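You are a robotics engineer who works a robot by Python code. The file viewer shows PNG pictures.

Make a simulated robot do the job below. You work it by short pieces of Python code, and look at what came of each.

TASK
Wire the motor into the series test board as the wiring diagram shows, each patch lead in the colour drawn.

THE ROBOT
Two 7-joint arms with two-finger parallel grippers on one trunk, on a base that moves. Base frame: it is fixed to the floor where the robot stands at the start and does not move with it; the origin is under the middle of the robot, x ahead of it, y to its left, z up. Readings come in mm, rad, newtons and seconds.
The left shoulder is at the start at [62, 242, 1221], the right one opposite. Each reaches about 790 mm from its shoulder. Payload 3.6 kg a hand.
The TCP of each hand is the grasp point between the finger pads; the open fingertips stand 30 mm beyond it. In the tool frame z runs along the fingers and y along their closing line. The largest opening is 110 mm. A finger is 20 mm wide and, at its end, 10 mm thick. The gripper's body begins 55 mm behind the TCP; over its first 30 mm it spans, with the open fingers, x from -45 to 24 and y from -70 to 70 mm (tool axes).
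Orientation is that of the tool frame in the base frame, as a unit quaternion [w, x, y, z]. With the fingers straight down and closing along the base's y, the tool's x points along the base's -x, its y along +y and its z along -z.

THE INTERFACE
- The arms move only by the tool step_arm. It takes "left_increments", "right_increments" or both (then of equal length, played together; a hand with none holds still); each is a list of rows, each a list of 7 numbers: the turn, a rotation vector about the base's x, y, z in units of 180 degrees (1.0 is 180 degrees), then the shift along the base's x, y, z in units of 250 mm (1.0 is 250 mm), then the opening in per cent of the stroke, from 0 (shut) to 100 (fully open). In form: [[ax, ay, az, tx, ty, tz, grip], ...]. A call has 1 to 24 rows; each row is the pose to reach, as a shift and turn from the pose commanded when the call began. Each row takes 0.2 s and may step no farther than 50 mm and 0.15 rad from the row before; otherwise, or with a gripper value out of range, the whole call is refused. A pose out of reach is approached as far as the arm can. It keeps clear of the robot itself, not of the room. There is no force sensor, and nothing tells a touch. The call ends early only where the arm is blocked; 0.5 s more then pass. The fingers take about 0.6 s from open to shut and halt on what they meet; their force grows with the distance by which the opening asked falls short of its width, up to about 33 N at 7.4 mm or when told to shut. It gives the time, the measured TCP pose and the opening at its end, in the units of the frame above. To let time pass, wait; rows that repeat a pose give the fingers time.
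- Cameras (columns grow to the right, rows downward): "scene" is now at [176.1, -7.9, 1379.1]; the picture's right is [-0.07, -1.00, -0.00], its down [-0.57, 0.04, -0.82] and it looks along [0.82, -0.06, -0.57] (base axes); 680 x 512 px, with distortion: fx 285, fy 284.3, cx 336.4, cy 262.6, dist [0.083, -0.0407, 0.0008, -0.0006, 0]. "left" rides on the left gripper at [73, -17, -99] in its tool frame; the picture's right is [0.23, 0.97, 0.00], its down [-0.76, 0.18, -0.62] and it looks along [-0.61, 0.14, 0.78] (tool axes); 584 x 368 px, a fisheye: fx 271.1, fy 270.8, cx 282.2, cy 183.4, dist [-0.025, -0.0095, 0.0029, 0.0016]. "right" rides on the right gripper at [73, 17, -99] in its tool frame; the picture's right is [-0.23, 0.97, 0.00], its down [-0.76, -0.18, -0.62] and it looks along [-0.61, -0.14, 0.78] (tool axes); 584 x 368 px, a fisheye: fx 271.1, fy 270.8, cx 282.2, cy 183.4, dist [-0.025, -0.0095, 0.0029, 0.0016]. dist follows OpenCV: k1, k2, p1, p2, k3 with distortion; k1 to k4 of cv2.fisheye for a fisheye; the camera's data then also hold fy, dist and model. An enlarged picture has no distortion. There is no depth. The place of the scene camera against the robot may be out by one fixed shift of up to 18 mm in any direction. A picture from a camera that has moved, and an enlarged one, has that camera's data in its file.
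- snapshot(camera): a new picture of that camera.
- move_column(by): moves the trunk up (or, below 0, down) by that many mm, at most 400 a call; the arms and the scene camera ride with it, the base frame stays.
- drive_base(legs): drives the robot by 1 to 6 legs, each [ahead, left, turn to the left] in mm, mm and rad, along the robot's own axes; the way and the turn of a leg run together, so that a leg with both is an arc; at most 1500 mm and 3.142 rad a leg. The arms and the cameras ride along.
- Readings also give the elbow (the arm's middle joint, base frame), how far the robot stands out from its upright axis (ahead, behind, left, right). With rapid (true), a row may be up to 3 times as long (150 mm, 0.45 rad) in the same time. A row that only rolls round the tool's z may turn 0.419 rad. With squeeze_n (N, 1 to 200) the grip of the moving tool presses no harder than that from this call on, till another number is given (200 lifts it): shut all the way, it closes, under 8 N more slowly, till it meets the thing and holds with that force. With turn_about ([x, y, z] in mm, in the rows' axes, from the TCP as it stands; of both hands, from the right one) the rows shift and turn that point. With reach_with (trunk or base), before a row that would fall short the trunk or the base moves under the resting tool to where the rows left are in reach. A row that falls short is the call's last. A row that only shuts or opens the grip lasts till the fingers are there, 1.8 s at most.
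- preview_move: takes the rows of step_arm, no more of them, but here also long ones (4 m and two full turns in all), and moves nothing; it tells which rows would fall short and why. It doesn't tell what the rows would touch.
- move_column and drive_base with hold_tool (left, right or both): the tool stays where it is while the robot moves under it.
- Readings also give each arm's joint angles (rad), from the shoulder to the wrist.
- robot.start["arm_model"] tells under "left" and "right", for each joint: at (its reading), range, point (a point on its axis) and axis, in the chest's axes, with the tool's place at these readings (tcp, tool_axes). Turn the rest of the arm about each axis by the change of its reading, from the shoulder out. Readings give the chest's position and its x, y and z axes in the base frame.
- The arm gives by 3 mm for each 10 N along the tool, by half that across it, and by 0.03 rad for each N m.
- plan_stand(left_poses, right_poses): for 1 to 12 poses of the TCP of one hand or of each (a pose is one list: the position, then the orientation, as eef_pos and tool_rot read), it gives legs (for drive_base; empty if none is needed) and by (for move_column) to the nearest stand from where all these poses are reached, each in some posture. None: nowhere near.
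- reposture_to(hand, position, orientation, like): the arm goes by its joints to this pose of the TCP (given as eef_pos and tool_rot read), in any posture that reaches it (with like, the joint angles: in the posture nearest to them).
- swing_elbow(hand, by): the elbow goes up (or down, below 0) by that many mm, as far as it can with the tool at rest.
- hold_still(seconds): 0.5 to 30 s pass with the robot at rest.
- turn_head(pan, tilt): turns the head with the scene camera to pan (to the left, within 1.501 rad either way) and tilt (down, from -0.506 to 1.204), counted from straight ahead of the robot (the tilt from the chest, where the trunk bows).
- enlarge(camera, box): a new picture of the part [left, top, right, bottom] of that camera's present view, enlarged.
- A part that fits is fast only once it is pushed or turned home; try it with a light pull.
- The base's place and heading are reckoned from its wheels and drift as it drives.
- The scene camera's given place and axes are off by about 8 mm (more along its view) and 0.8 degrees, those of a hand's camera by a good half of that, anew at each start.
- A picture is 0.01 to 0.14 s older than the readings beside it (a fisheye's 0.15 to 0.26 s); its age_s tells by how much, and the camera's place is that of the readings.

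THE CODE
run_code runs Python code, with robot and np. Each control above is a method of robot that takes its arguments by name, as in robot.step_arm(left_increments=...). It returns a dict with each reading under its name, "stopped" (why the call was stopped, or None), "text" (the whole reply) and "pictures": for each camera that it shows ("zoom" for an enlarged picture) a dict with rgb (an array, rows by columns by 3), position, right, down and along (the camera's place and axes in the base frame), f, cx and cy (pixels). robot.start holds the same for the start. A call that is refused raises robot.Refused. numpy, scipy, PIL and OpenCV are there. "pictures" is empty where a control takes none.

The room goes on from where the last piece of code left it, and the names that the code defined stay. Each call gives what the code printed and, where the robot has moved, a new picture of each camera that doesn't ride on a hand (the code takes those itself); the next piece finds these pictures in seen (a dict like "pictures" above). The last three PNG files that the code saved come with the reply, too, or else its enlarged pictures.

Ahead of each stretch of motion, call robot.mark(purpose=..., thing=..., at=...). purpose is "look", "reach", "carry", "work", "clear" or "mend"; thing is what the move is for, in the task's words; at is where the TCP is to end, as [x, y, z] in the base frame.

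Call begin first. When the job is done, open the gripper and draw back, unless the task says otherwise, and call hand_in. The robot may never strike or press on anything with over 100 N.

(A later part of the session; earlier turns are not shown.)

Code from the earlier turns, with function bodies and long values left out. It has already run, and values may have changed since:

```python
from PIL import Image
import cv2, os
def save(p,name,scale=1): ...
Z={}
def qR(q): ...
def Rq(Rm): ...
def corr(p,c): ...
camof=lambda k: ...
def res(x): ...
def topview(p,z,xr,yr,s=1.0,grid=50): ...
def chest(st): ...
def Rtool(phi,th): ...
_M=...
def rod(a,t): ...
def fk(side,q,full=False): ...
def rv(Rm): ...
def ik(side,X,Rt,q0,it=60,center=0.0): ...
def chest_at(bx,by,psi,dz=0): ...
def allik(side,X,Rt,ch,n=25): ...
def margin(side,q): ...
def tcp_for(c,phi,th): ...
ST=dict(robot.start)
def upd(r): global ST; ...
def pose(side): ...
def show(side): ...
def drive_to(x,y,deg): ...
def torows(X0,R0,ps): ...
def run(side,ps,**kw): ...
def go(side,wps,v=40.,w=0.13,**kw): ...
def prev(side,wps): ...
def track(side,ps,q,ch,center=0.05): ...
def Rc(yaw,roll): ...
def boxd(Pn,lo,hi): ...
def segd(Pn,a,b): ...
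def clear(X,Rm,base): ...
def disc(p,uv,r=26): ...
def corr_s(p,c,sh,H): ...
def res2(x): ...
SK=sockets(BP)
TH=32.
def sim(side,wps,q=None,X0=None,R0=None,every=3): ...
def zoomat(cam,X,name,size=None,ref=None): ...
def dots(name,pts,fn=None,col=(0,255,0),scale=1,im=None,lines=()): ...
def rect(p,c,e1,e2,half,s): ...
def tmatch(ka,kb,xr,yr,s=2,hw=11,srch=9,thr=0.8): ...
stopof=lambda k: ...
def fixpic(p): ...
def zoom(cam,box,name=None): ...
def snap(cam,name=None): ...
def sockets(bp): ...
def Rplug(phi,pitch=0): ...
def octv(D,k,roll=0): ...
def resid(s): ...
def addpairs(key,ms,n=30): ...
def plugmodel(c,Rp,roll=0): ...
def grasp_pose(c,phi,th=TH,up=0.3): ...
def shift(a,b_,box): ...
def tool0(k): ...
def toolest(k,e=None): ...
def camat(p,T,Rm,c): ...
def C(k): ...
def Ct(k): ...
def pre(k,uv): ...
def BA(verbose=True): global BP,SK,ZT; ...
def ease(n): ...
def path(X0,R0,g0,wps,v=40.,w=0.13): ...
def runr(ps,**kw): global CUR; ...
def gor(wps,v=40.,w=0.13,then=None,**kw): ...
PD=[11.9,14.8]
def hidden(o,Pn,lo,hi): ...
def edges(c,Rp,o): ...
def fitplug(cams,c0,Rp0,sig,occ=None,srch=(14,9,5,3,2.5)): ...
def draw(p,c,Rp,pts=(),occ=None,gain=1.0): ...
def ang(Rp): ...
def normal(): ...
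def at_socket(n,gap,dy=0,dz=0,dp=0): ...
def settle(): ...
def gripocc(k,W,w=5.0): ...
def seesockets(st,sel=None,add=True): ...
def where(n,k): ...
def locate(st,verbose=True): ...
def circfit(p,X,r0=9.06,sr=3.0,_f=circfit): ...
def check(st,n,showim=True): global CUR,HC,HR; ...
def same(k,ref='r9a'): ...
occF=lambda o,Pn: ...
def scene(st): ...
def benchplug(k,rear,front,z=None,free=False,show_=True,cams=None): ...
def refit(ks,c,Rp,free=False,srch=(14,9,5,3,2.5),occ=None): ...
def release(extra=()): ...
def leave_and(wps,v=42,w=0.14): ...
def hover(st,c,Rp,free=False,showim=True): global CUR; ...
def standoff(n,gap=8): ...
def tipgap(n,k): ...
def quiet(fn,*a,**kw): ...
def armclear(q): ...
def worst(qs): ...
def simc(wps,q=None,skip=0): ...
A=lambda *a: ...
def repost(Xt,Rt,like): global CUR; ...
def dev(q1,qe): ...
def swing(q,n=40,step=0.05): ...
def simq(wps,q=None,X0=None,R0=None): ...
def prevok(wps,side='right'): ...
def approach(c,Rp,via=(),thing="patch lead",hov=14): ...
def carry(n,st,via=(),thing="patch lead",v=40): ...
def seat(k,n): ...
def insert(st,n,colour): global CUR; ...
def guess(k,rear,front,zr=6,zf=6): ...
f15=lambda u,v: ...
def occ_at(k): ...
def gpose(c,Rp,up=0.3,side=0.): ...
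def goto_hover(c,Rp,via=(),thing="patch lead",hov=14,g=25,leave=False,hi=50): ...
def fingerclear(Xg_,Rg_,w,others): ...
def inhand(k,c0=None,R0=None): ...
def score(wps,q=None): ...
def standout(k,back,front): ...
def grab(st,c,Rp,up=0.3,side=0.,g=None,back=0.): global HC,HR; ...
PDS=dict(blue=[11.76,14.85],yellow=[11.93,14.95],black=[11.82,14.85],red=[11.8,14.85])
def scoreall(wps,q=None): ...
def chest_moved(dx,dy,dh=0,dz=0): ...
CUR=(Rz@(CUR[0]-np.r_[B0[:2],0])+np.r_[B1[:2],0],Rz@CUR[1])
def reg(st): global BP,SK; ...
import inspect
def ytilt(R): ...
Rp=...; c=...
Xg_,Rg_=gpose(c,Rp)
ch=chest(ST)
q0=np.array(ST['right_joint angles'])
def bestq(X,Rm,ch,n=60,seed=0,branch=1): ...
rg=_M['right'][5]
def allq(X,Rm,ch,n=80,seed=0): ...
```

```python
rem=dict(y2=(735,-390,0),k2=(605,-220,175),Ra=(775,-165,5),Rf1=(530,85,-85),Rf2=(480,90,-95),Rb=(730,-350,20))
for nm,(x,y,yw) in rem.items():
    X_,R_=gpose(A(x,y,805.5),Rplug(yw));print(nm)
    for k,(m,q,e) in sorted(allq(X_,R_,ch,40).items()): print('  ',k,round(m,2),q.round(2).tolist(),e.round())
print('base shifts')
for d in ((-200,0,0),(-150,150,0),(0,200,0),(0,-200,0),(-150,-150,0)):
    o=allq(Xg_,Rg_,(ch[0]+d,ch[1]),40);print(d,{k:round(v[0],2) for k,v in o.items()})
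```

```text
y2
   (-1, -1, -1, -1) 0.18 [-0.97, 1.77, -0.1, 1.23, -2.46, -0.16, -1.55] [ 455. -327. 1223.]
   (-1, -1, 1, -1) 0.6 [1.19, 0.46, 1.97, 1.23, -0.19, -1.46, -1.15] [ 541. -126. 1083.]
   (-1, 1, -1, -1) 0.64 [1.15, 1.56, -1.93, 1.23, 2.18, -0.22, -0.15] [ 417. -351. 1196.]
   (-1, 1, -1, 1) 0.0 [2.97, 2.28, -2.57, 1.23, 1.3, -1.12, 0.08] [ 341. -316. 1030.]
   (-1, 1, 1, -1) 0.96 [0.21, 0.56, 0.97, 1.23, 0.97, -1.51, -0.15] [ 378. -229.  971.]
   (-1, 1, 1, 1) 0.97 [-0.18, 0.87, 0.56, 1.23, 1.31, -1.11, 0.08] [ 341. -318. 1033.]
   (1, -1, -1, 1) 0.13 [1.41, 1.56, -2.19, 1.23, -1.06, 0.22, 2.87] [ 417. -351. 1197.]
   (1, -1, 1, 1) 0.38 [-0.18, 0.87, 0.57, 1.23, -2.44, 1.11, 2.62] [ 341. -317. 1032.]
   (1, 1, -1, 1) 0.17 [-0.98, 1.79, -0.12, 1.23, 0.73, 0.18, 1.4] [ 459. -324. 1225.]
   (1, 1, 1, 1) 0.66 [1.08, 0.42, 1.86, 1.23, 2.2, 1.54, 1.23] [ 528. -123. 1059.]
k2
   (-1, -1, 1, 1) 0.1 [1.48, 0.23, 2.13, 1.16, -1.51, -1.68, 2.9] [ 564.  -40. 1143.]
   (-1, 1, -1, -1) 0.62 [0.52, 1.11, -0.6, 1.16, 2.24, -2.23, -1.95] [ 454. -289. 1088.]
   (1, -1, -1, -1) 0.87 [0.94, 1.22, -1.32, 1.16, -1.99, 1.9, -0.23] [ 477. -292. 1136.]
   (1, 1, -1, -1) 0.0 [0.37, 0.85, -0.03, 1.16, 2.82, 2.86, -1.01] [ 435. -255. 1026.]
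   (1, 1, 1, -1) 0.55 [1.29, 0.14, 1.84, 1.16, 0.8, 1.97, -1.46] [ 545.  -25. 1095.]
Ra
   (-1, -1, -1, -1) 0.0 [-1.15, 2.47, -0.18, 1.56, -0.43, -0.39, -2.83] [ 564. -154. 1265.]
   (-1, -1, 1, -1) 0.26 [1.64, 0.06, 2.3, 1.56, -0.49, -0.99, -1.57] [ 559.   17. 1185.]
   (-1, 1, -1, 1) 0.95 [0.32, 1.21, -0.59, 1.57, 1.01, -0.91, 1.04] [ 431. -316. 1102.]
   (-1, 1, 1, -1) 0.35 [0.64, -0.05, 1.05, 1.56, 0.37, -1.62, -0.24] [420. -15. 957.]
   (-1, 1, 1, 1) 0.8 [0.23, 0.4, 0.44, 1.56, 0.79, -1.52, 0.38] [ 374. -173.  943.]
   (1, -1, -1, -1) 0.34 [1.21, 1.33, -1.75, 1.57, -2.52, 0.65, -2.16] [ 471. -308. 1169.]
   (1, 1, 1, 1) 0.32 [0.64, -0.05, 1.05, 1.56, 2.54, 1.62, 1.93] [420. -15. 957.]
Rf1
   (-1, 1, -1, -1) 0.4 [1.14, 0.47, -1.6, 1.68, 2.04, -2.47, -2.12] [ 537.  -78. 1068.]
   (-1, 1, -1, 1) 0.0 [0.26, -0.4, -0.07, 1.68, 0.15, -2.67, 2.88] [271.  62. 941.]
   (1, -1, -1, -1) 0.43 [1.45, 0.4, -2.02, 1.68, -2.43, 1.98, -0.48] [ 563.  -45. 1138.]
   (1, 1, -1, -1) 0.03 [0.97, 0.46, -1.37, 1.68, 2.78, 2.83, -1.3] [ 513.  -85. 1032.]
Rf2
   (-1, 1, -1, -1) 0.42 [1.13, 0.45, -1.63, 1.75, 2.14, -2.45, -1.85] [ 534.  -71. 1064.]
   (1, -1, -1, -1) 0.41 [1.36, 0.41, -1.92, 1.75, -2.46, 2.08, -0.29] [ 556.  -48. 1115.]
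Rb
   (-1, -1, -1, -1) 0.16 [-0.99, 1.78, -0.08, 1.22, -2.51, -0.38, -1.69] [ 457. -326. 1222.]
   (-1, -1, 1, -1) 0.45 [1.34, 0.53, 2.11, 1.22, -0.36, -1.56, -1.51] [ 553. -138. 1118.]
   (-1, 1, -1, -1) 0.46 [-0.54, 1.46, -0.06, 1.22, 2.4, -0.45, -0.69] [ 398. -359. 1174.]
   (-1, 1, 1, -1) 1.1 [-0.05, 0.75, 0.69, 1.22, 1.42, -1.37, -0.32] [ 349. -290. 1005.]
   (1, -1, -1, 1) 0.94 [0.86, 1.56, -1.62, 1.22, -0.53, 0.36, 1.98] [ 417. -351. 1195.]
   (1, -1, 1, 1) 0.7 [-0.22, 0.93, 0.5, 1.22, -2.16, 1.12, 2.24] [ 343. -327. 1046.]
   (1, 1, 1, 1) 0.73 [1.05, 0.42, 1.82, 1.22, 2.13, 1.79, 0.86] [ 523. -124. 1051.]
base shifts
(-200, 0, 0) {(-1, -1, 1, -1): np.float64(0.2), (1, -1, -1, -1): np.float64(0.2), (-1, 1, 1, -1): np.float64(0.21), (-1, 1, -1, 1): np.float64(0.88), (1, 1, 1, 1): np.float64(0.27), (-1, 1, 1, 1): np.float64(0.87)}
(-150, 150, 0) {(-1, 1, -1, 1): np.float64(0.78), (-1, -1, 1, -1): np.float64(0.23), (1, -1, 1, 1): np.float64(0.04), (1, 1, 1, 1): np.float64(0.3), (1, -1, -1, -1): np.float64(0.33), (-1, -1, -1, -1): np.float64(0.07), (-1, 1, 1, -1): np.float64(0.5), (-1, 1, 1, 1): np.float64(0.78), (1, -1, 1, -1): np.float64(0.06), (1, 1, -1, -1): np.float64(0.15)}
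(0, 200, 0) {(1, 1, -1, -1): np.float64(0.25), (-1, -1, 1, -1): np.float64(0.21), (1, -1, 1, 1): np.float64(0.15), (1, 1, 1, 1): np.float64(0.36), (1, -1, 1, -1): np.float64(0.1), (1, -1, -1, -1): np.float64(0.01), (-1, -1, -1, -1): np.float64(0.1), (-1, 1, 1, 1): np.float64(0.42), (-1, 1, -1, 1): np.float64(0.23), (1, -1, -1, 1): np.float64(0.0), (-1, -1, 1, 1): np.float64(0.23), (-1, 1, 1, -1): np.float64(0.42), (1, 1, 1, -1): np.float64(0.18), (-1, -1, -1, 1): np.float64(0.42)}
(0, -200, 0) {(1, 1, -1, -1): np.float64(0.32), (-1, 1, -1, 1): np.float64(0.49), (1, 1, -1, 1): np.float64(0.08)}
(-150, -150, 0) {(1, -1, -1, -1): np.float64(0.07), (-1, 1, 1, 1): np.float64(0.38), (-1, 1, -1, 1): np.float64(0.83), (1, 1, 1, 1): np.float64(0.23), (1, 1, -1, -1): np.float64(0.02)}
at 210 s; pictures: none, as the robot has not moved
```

```python
for t in (10,15,20,25,40,50):
  for yw in (12,2):
    R_=Rtool(yw,t);X_=c-30*R_[:,2];o=allq(X_,R_,ch,40);print(t,yw,{k:round(float(v[0]),2) for k,v in o.items() if k[0]==1 and k[1]==-1})
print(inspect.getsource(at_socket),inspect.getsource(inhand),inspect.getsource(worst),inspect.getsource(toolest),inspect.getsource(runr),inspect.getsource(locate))
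```

```text
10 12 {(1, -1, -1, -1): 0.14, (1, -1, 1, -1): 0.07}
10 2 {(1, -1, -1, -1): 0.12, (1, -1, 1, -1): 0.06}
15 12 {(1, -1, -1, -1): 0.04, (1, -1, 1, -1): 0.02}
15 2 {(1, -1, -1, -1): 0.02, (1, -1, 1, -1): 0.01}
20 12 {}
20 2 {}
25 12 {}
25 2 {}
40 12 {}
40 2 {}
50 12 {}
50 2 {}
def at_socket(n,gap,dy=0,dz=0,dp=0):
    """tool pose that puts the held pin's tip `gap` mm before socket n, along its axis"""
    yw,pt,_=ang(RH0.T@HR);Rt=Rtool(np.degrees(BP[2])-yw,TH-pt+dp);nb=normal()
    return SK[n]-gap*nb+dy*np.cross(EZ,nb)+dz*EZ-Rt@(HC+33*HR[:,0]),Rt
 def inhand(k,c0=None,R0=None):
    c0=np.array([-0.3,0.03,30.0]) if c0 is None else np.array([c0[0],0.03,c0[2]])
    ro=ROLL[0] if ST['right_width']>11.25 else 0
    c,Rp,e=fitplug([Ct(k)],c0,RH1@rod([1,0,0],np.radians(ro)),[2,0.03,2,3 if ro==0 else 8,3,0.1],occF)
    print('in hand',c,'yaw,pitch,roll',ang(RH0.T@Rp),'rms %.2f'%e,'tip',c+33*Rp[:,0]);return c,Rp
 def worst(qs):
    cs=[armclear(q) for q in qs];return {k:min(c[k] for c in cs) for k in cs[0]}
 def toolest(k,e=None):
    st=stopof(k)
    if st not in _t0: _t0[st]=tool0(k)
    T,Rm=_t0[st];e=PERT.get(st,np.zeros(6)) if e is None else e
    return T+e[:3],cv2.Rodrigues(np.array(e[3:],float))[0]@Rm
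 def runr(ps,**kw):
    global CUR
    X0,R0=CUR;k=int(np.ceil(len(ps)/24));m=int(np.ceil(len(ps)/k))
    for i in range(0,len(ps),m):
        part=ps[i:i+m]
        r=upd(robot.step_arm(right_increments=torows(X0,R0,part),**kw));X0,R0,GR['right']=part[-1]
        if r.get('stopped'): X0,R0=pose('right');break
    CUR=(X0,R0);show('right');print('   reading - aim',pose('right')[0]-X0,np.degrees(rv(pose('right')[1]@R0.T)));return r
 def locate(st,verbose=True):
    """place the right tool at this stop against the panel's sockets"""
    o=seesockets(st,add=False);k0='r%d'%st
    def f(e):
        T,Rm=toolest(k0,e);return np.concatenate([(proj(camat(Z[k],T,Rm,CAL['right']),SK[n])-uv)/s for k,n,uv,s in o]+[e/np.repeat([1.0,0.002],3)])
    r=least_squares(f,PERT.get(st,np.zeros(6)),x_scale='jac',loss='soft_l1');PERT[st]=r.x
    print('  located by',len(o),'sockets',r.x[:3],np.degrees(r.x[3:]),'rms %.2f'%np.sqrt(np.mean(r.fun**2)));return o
at 210 s; pictures: none, as the robot has not moved
```

```python
print({k:v.round().tolist() for k,v in SK.items()})
X,Rm=CUR
for S in (A(700,-62,935),A(690,-70,980)):
  for E in (Xg_+[0,0,90],Xg_+[30,0,130]):
    qs_,ok=simq([(X-40*Rm[:,2],Rm,25),(S,Rm,25)]);qa=qs_[-1]
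    for like in ([0.3,1.0,-0.7,2.25,0.7,-1.2,1.6],):
        qe,ok2=ik('right',ch[1].T@(E-ch[0]),ch[1].T@Rg_,like,center=0.05)
        Q=[qa+(qe-qa)*t for t in np.linspace(0,1,21)];P=np.array([ch[0]+ch[1]@fk('right',q)[0] for q in Q])
        print(S,E.round(),ok,ok2,qa.round(2).tolist(),qe.round(2).tolist(),round(margin('right',qe),2),worst(Q));print('   ',P[::4].round().tolist())
```

```text
{'MI': [780.0, 369.0, 969.0], 'MO': [784.0, 325.0, 969.0], 'SL': [789.0, 259.0, 969.0], 'SN': [793.0, 215.0, 969.0], 'LI': [799.0, 150.0, 969.0], 'LO': [802.0, 106.0, 969.0], 'FI': [808.0, 40.0, 969.0], 'FO': [812.0, -4.0, 969.0], 'WI': [817.0, -70.0, 969.0], 'WO': [821.0, -113.0, 969.0], 'BI': [785.0, 314.0, 850.0], 'BO': [788.0, 270.0, 850.0], 'SFI': [794.0, 204.0, 850.0], 'SFO': [798.0, 161.0, 850.0], 'NFI': [803.0, 95.0, 850.0], 'NFO': [807.0, 51.0, 850.0], 'PI': [813.0, -15.0, 850.0], 'PO': [816.0, -59.0, 850.0]}
[700. -62. 935.] [554. -41. 921.] True False [0.95, 1.35, -1.17, 2.06, -2.77, 1.34, -2.27] [-0.18, 1.15, -0.2, 2.51, 0.91, -1.66, 1.67] 0.0 {'board': 91, 'bench': 87, 'rwall': 248, 'bwall': 256, 'card': 227, 'T': 273}
    [[700.0, -62.0, 935.0], [602.0, 74.0, 950.0], [574.0, 136.0, 1041.0], [622.0, 109.0, 1077.0], [639.0, 35.0, 1006.0], [557.0, -41.0, 919.0]]
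[700. -62. 935.] [584. -41. 961.] True True [0.95, 1.35, -1.17, 2.06, -2.77, 1.34, -2.27] [0.28, 1.44, -0.57, 2.51, 1.07, -1.53, 1.8] 0.01 {'board': 91, 'bench': 92, 'rwall': 240, 'bwall': 256, 'card': 254, 'T': 294}
    [[700.0, -62.0, 935.0], [612.0, 54.0, 956.0], [588.0, 113.0, 1047.0], [634.0, 96.0, 1092.0], [655.0, 32.0, 1039.0], [584.0, -41.0, 961.0]]
[690. -70. 980.] [554. -41. 921.] True False [1.02, 1.43, -1.13, 2.15, -2.69, 1.42, -2.33] [-0.18, 1.15, -0.2, 2.51, 0.91, -1.66, 1.67] 0.0 {'board': 102, 'bench': 88, 'rwall': 248, 'bwall': 267, 'card': 220, 'T': 283}
    [[690.0, -70.0, 980.0], [594.0, 68.0, 985.0], [562.0, 135.0, 1068.0], [613.0, 113.0, 1098.0], [637.0, 40.0, 1018.0], [557.0, -41.0, 919.0]]
[690. -70. 980.] [584. -41. 961.] True True [1.02, 1.43, -1.13, 2.15, -2.69, 1.42, -2.33] [0.28, 1.44, -0.57, 2.51, 1.07, -1.53, 1.8] 0.01 {'board': 102, 'bench': 130, 'rwall': 240, 'bwall': 267, 'card': 247, 'T': 305}
    [[690.0, -70.0, 980.0], [603.0, 48.0, 991.0], [575.0, 112.0, 1073.0], [623.0, 98.0, 1111.0], [651.0, 36.0, 1049.0], [584.0, -41.0, 961.0]]
at 210 s; pictures: none, as the robot has not moved
```

```python
S=A(705,-64,935);E=A(630,-45,915)
qs_,ok=simq([(X-40*Rm[:,2],Rm,25),(S,Rm,25)]);qa=qs_[-1]
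qe,ok2=ik('right',ch[1].T@(E-ch[0]),ch[1].T@Rg_,[0.2,1.05,-0.55,2.2,0.85,-1.4,1.5],center=0.0)
Q=[qa+(qe-qa)*t for t in np.linspace(0,1,21)];P=np.array([ch[0]+ch[1]@fk('right',q)[0] for q in Q])
print(ok2,qe.round(2),worst(Q),P[::4].round().tolist())
u=Rp[:,0]
w2=[(Xg_+[10,0,45],Rg_,25),(Xg_+[0,0,14],Rg_,25),(Xg_,Rg_,25),(Xg_+[0,0,35],Rg_,0),(A(660,30,885),Rtool(8,TH),0)]+standoff('NFI')
sim('right',w2,q=qe,every=2);simc(w2,q=qe)
```

```text
True [ 0.17  1.26 -0.45  2.28  0.99 -1.45  1.56] {'board': 67, 'bench': 84, 'rwall': 253, 'bwall': 232, 'card': 274, 'T': 282} [[705.0, -64.0, 935.0], [628.0, 54.0, 948.0], [616.0, 115.0, 1029.0], [671.0, 92.0, 1066.0], [699.0, 23.0, 1005.0], [630.0, -45.0, 915.0]]
[579. -42. 885.] [0.02, 1.24, -0.5, 2.38, 0.79, -1.46, 1.7] True [ 401. -336. 1105.]
[554. -41. 842.] [-0.06, 1.16, -0.57, 2.33, 0.59, -1.41, 1.72] True [ 383. -332. 1080.]
[595. -14. 874.] [0.14, 1.06, -0.55, 2.29, 0.82, -1.6, 1.67] True [ 403. -306. 1055.]
[656.  27. 884.] [0.39, 0.86, -0.58, 2.08, 0.92, -1.74, 1.6] True [ 434. -248. 1020.]
[701.  86. 886.] [0.6, 0.63, -0.65, 1.84, 0.91, -1.85, 1.6] True [ 465. -172.  999.]
[734.  89. 879.] [0.66, 0.61, -0.66, 1.69, 0.88, -1.74, 1.5] True [ 476. -159. 1006.]
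[746.  90. 876.] [0.69, 0.6, -0.67, 1.63, 0.87, -1.7, 1.47] True [ 481. -154. 1008.]
rows 14 ok True margin 0.14 end [0.69, 0.6, -0.67, 1.63, 0.87, -1.7, 1.47] {'board': 33, 'bench': 11, 'rwall': 249, 'bwall': 197, 'card': 264, 'T': 270}
at 210 s; pictures: none, as the robot has not moved
```

```python
robot.mark(purpose='clear',thing='yellow plug in SPEED OUT',at=S.tolist())
leave_and([(S,Rm,25)])
assert not ST['stopped']
robot.mark(purpose='reach',thing='yellow patch lead, second plug',at=Xg_.round().tolist())
repost(E,Rg_,qe)
print(ST['stopped'])
w2=[(Xg_+[10,0,45],Rg_,25),(Xg_+[0,0,14],Rg_,25,18)]
simc(w2)
if not ST['stopped'] and ST['right_joint angles'][5]<0 and prevok(w2):
    gor(w2,v=40,w=0.14);settle()
    c,Rp=hover(68,c,Rp)
```

```text
right t 211.5 tcp [705.1 -65.6 934.2] yaw 4.7 tilt 31.9 roll 0.2 w 26.9 q [0.79, 1.33, -0.98, 2.04, -2.78, 1.36, -2.32] elbow [458.2, -315.5, 1152.5] chest [141.0, 129.8, 1222.6]
   reading - aim [ 0.1 -1.6 -0.8] [ 0.23 -0.37  0.17]
reposture [ 0.17  1.26 -0.45  2.28  0.99 -1.45  1.56] True {'board': 67, 'bench': 84, 'rwall': 253, 'bwall': 232, 'card': 276, 'T': 286}
right t 216.1 tcp [629.2 -44.6 914.5] yaw 12.3 tilt 31.9 roll 0.1 w 26.9 q [0.18, 1.27, -0.47, 2.28, 0.99, -1.44, 1.57] elbow [419.6, -329.3, 1118.9] chest [141.3, 129.9, 1222.5]
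None
rows 6 ok True margin 0.13 end [-0.05, 1.18, -0.58, 2.34, 0.6, -1.42, 1.74] {'board': 174, 'bench': 15, 'rwall': 249, 'bwall': 339, 'card': 319, 'T': 411}
every row is in reach
right t 217.5 tcp [553.2 -41.9 843.8] yaw 12.4 tilt 31.9 roll 0.0 w 26.9 q [-0.06, 1.17, -0.57, 2.34, 0.6, -1.42, 1.73] elbow [384.8, -333.9, 1083.9] chest [141.0, 129.8, 1222.5]
   reading - aim [-0.87 -0.85 -1.49] [ 0.01  0.13 -0.02]
  tool - aim [-0.48 -0.15 -1.69] [-0.03  0.11 -0.03]
plug [568.87 -37.88 804.75] above bench 5.19 yaw,pitch,roll [11.98 -0.92  1.27] rms 0.32 moved [-0.73 -0.26 -0.81]
at 218 s; pictures: scene, a.png
```

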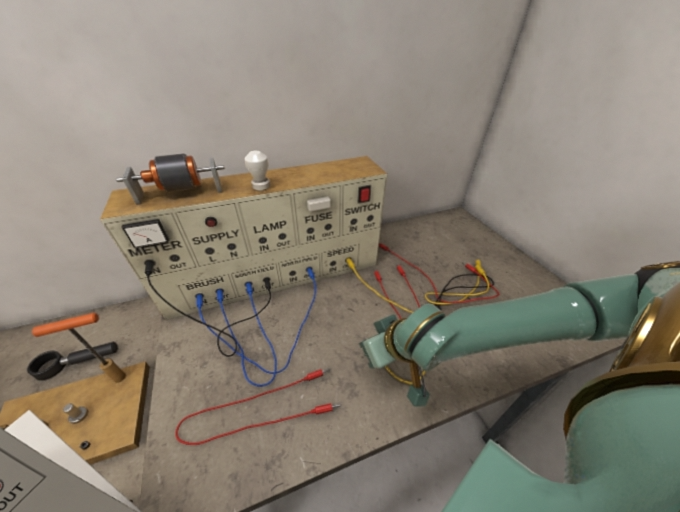

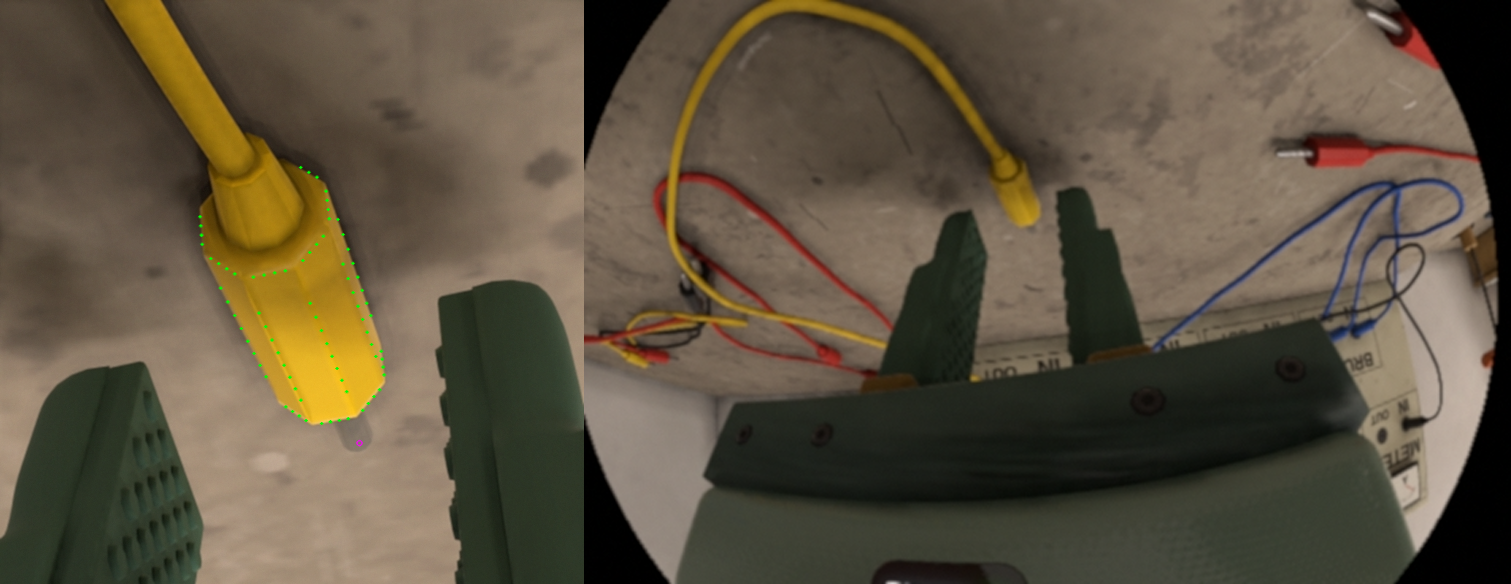

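```python
print(grab(69,c,Rp,up=0.3))
```

```text
grip 10.8 reading - aim [0.28 0.68 3.41] None
in hand [-0.56  0.04 32.1 ] yaw,pitch,roll [ 0.4  -3.48  1.89] rms 0.59 tip [-27.44   0.27  51.25]
True
at 220 s; pictures: scene, a.png
```

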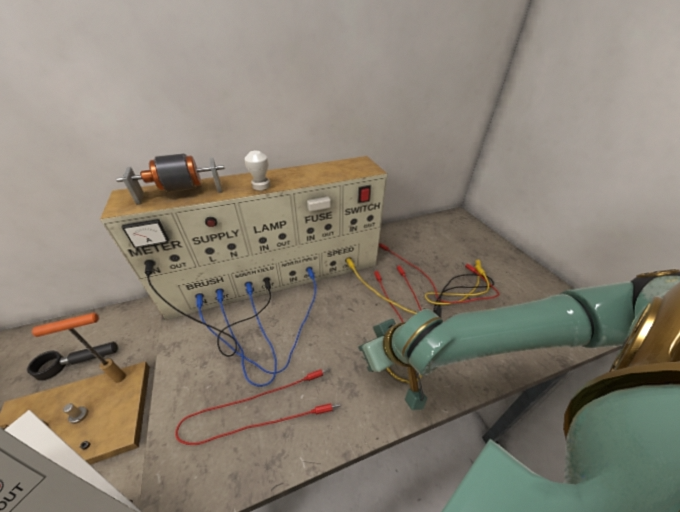

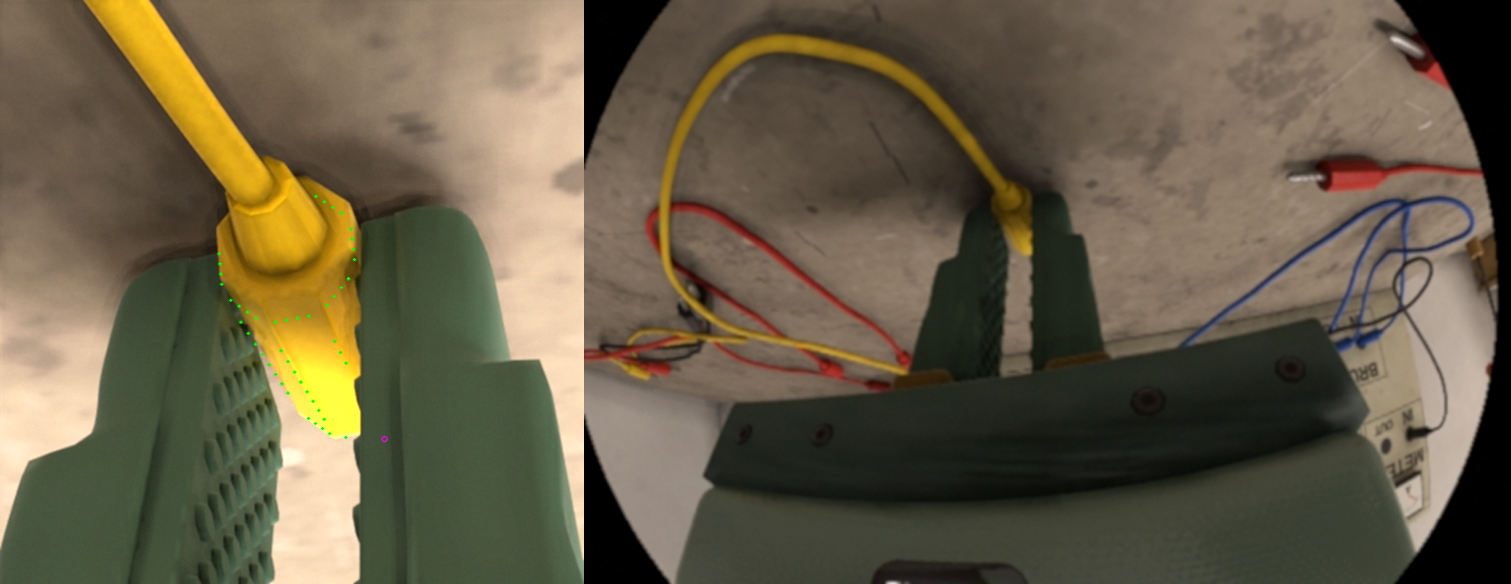

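```python
settle()
snap('right','r70');zoomat('right',c,'r70a',ref=Z['r70'])
print(pose('right')[0],toolest('r70')[0],CUR[0])
for z0 in (32.5,33.5,34.5):
    HC,HR=inhand('r70a',A(-1.5,0,z0))
Image.fromarray(draw(Ct('r70a'),HC,HR,occ=occF,gain=1.3)).save('a.png')
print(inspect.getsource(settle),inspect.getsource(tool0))
```

```text
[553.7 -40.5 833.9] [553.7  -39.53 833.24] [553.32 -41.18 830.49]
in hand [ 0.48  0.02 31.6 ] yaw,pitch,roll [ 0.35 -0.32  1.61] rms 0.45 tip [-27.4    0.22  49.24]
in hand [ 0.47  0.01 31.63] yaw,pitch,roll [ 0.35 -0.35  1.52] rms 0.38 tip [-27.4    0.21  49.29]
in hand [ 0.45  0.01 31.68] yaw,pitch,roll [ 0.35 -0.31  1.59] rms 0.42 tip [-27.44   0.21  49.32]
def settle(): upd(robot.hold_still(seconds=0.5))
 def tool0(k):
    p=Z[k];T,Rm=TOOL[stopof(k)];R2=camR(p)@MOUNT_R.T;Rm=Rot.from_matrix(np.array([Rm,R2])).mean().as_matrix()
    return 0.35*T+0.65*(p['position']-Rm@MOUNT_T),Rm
at 220 s; pictures: scene, a.png
```

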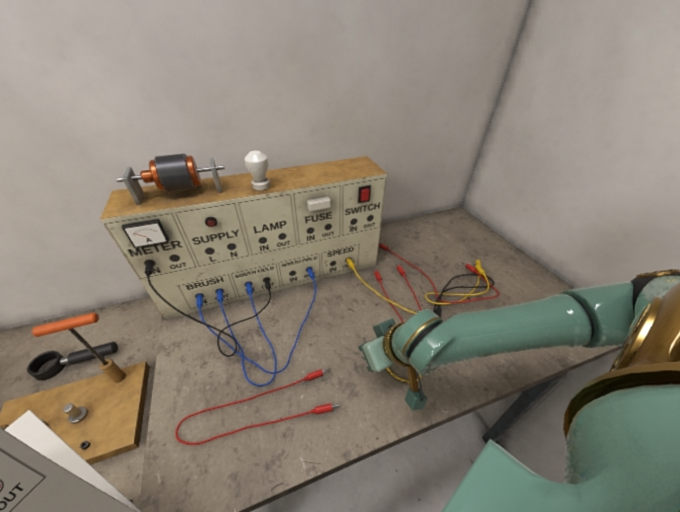

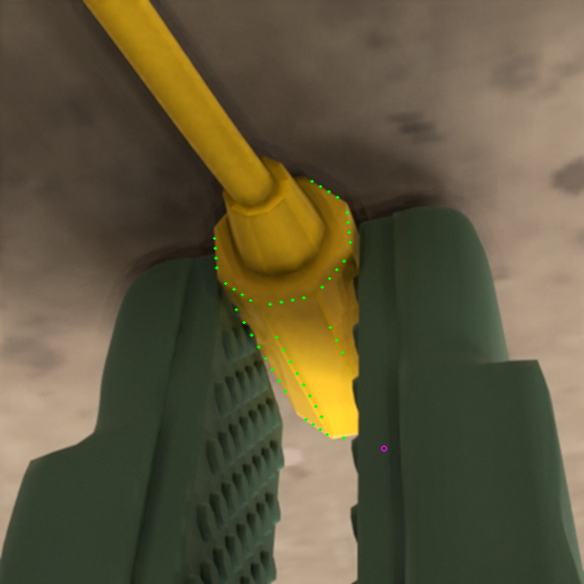

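```python
print(carry('NFI',71,via=[(A(655,40,892),Rtool(8,TH),0)],thing='yellow patch lead'))
```

```text
rows 11 ok True margin 0.12 end [0.69, 0.6, -0.67, 1.63, 0.86, -1.69, 1.47] {'board': 32, 'bench': 42, 'rwall': 272, 'bwall': 197, 'card': 263, 'T': 270}
every row is in reach
right t 222.5 tcp [745.7  90.7 878.2] yaw 4.3 tilt 32.3 roll 0.1 w 10.8 q [0.68, 0.59, -0.65, 1.64, 0.86, -1.71, 1.46] elbow [477.8, -155.5, 1005.6] chest [141.2, 130.0, 1222.5]
   reading - aim [-0.3   0.77  1.56] [ 0.06  0.02 -0.22]
in hand [ 0.19  0.03 31.8 ] yaw,pitch,roll [ 0.35 -0.33  2.76] rms 0.45 tip [-27.69   0.23  49.44]
  located by 5 sockets [0.16 0.63 1.15] [ 0.05 -0.01  0.03] rms 0.39
tip from NFI : gap 7.93 left 1.05 up 1.66 | yaw err -0.16 pitch -0.01
  tool - aim [-0.3   1.08  1.63] [ 0.13  0.   -0.16]
True
at 223 s; pictures: scene, a.png
```

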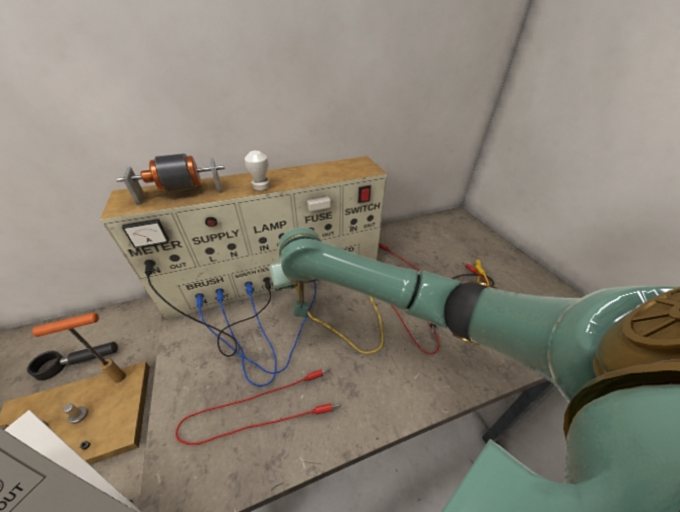

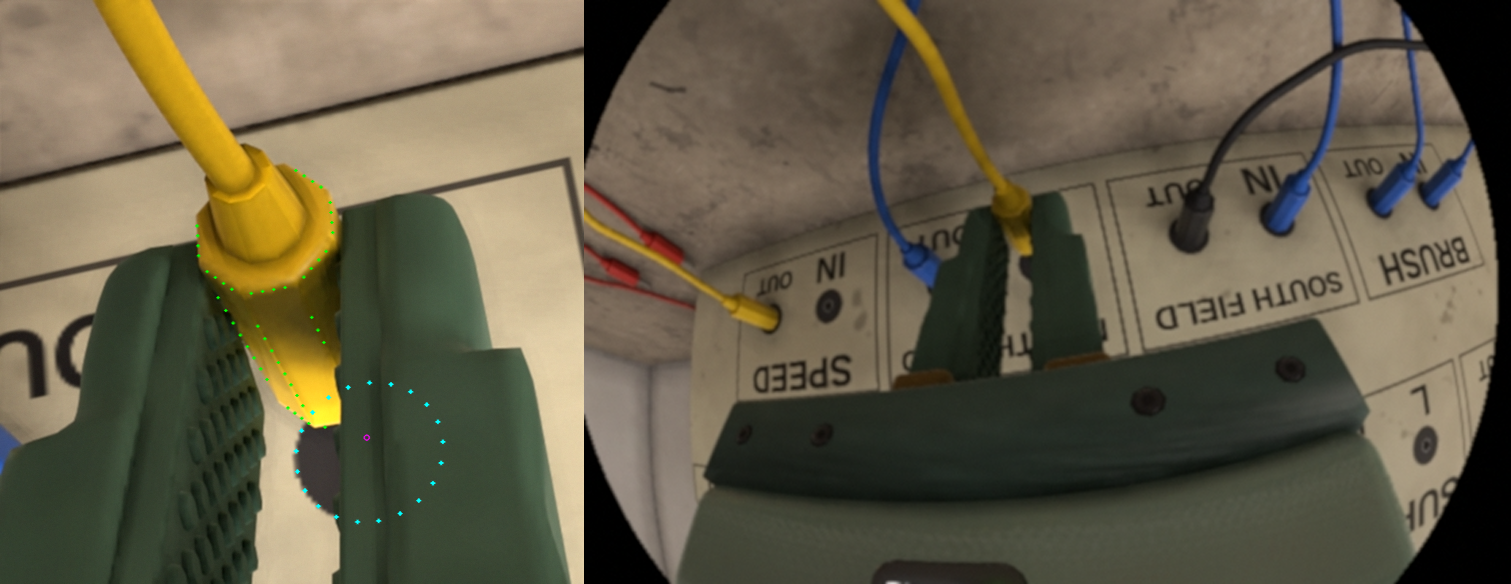

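```python
print(insert(71,'NFI','yellow'))
```

```text
tip from NFI : gap -5.65 left 0.31 up -0.03 | yaw err 0.40 pitch -0.06
tip from NFI : gap -18.60 left 0.24 up -0.05 | yaw err 0.34 pitch -0.55
  pressed by 5.0, seat 6.00
tip from NFI : gap -18.62 left 0.31 up 0.08 | yaw err 0.19 pitch 0.09
  tool - aim [ 0.68  0.21 -0.27] [-0.04  0.22  0.21]
  seat 5.90
HOME t 227.0 None
True
at 227 s; pictures: scene, a.png
```

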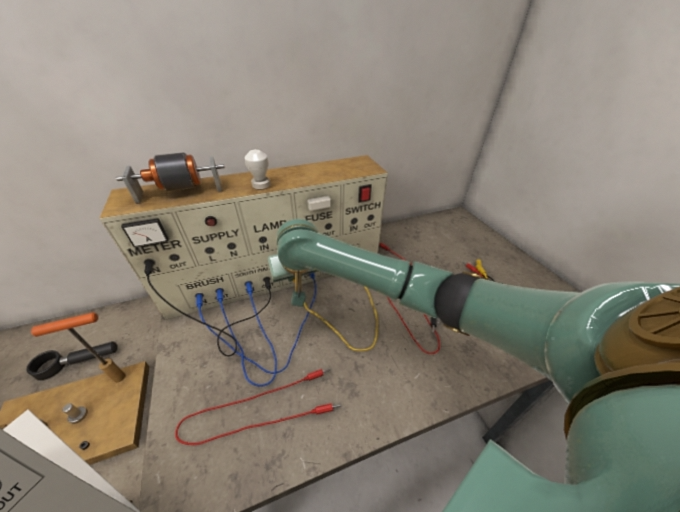

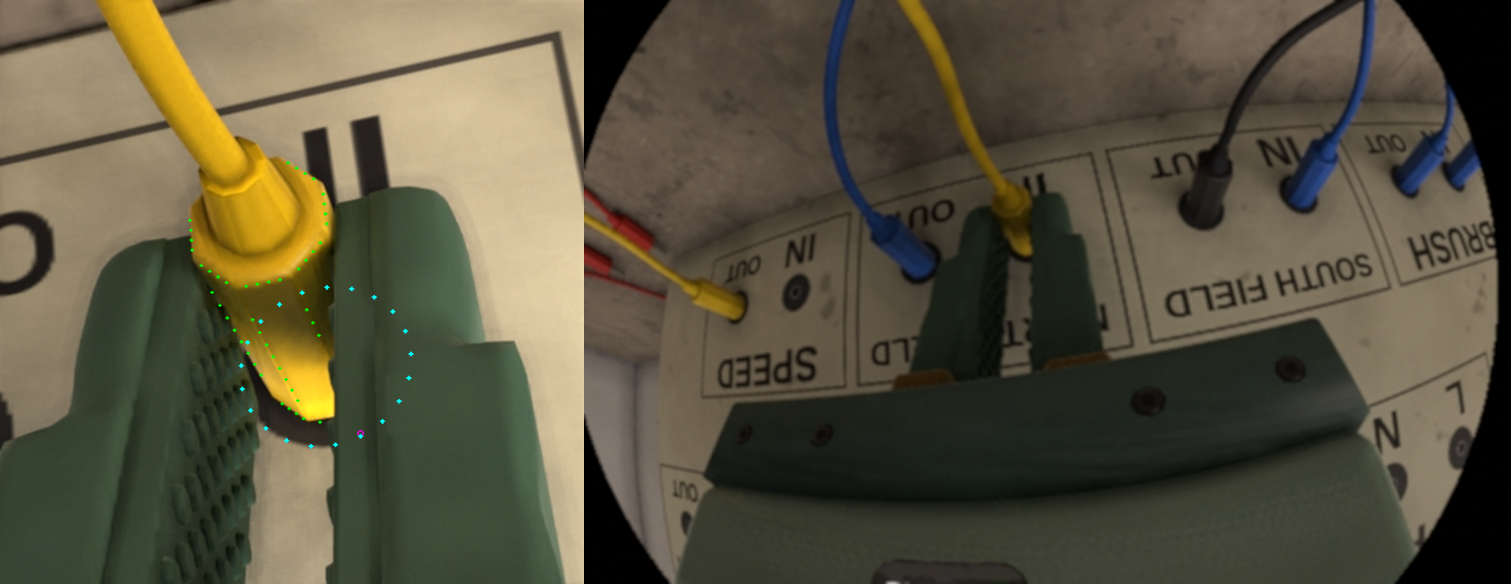

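```python
print([k for k in Z if k[0]=='s' and stopof(k)>=58])
scene(75)
zoom('scene',[452,245,512,290],'s75z');save(Z['s75z'],'a.png')
```

```text
['s59', 's59a', 's60', 's60a', 's60b', 's61', 's61a', 's62', 's62q0', 's62q1', 's62q2', 's62q3', 's62q4', 's62q5', 's67', 's67z']
at 227 s; pictures: a.png
```

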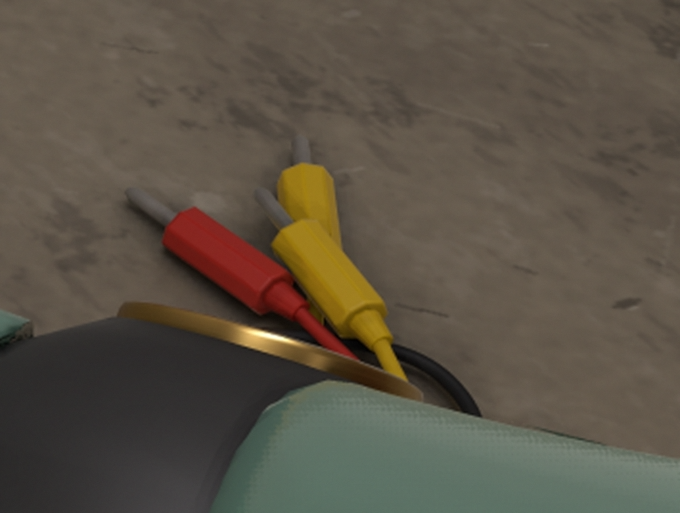

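```python
save(Z['s61a'],'a.png');save(Z['s60a'],'b.png')
im=Z['s67']['rgb'][225:365,365:525];Image.fromarray(cv2.resize(im,None,fx=6,fy=6,interpolation=cv2.INTER_CUBIC)).save('c.png')
```

```text
at 227 s; pictures: a.png, b.png, c.png
```

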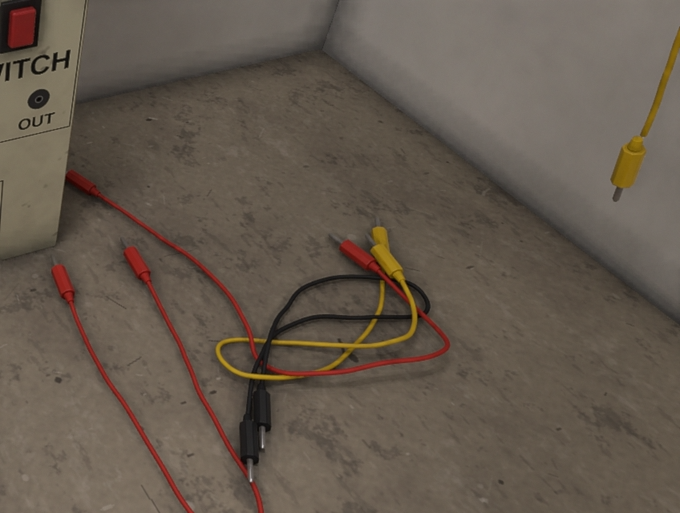

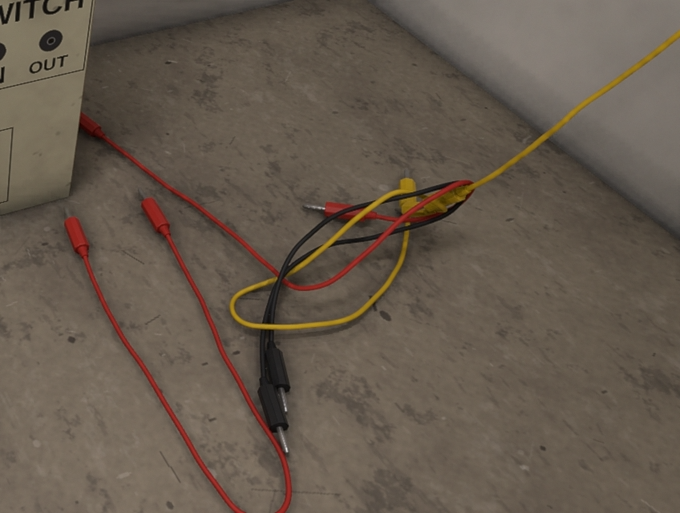

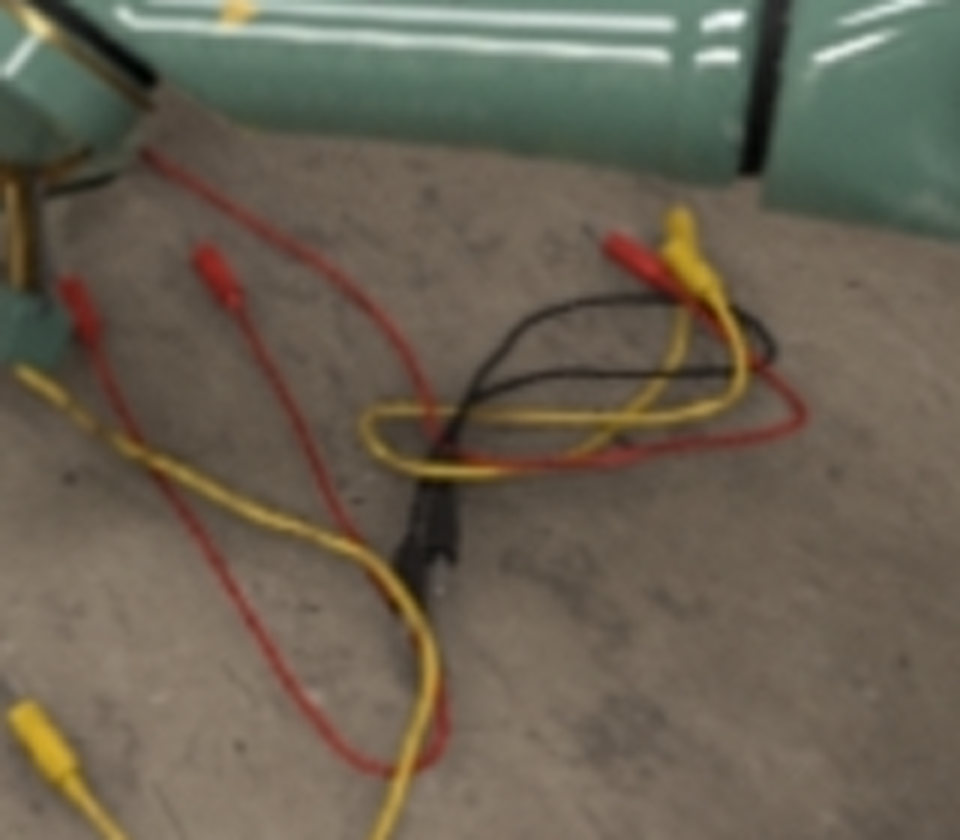

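```python
im=Z['s61a']['rgb'];f=lambda a,s:Image.fromarray(np.clip(cv2.resize(a,None,fx=s,fy=s,interpolation=cv2.INTER_CUBIC)*1.5,0,255).astype(np.uint8))
f(im[300:440,205:380],6).save('a.png');f(im[215:385,320:470],6).save('b.png')
```

```text
at 227 s; pictures: a.png, b.png
```

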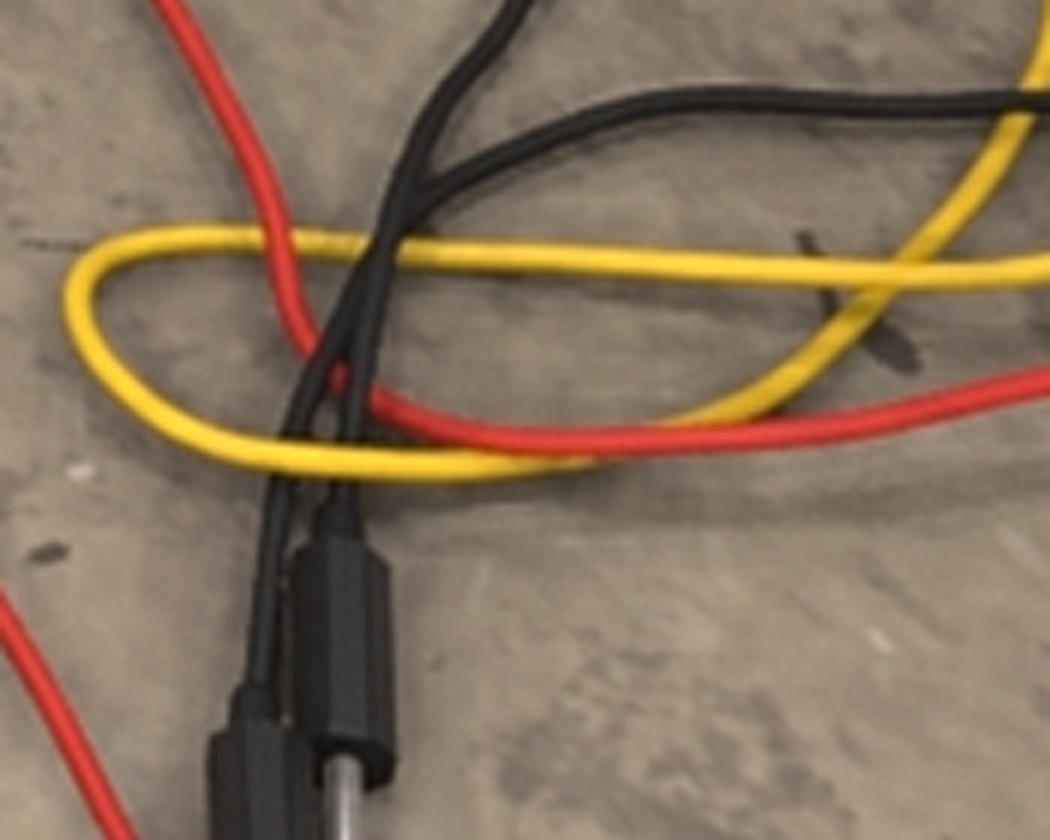

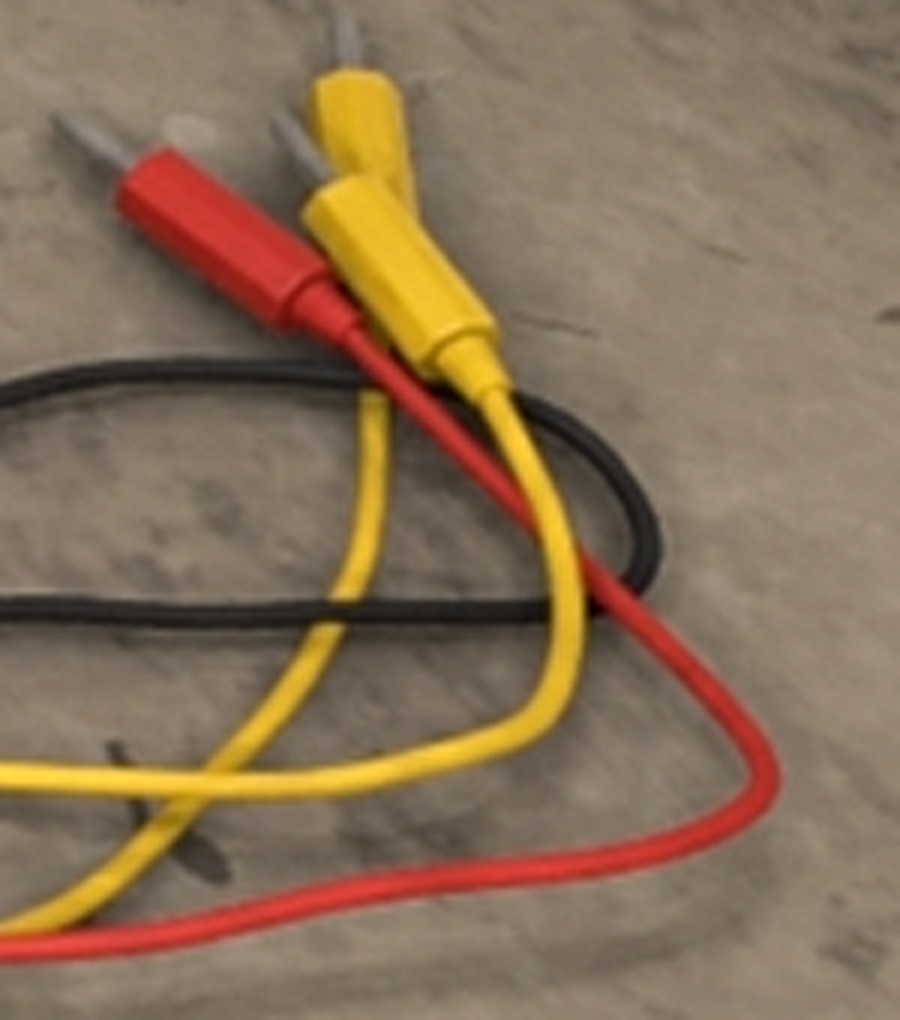

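```python
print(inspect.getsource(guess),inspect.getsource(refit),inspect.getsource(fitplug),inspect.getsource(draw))
print(PDS)
PD[:]=PDS['red'];cR,RR=benchplug('s75z',(280,293),(180,228),show_=False)
PD[:]=PDS['yellow']
c1,R1=guess('s75z',(365,323),(297,240),12,15);print(c1,ang(R1))
c1,R1=refit(['s75z'],c1,R1,True,(5,4,3,2))
c2,R2=guess('s75z',(320,265),(305,182),6,6);print(c2,ang(R2))
```

```text
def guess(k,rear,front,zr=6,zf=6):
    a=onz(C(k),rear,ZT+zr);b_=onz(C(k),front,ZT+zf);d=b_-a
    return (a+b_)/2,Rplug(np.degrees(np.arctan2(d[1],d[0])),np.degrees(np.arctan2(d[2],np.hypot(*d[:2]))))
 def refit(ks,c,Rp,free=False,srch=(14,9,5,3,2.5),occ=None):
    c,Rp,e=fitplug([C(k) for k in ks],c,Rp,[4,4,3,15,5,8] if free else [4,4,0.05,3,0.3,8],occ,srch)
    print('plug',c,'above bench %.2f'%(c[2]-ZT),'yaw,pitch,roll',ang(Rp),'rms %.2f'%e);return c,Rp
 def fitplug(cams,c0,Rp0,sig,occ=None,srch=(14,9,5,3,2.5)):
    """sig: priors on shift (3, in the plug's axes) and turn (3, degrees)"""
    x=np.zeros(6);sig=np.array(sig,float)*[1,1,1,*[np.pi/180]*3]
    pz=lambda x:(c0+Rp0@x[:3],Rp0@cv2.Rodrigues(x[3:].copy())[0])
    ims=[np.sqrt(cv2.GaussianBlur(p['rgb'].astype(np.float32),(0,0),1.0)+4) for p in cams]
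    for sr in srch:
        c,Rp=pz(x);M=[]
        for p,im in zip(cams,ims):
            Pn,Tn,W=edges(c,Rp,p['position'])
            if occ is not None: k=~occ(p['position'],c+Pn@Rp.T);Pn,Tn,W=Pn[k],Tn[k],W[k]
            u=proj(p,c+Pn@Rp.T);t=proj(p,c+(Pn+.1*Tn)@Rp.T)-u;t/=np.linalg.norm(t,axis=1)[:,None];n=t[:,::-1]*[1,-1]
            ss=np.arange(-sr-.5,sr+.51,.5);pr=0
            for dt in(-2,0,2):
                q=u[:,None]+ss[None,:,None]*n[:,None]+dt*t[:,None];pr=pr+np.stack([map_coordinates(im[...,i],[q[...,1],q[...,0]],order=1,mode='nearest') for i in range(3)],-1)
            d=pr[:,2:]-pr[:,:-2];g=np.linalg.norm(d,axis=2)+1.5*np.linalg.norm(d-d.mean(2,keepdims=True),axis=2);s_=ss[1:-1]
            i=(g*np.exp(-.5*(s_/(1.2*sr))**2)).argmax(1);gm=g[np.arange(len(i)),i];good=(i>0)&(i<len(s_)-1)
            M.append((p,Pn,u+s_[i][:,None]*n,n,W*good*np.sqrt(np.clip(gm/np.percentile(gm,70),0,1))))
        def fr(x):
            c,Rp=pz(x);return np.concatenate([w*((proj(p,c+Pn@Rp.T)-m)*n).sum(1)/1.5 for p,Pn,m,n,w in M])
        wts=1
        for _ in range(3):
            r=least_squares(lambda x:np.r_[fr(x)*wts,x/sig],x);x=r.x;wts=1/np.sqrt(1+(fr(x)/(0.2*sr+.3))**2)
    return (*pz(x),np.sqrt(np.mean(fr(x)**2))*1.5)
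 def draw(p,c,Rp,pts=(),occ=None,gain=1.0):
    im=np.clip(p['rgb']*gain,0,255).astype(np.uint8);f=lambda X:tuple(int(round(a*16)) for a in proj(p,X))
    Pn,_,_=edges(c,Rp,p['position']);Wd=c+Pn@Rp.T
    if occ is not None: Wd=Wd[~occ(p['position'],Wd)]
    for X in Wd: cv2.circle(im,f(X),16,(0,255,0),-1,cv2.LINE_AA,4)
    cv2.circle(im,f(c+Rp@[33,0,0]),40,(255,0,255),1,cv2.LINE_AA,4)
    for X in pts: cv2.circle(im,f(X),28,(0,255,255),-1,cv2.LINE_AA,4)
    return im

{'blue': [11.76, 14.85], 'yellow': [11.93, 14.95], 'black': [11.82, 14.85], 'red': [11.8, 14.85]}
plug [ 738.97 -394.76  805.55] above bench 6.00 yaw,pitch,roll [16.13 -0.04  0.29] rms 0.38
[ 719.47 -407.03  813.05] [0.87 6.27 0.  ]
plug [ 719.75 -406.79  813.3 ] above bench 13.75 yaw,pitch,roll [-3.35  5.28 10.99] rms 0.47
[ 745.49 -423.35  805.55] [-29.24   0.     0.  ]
at 227 s; pictures: none, as the robot has not moved
```

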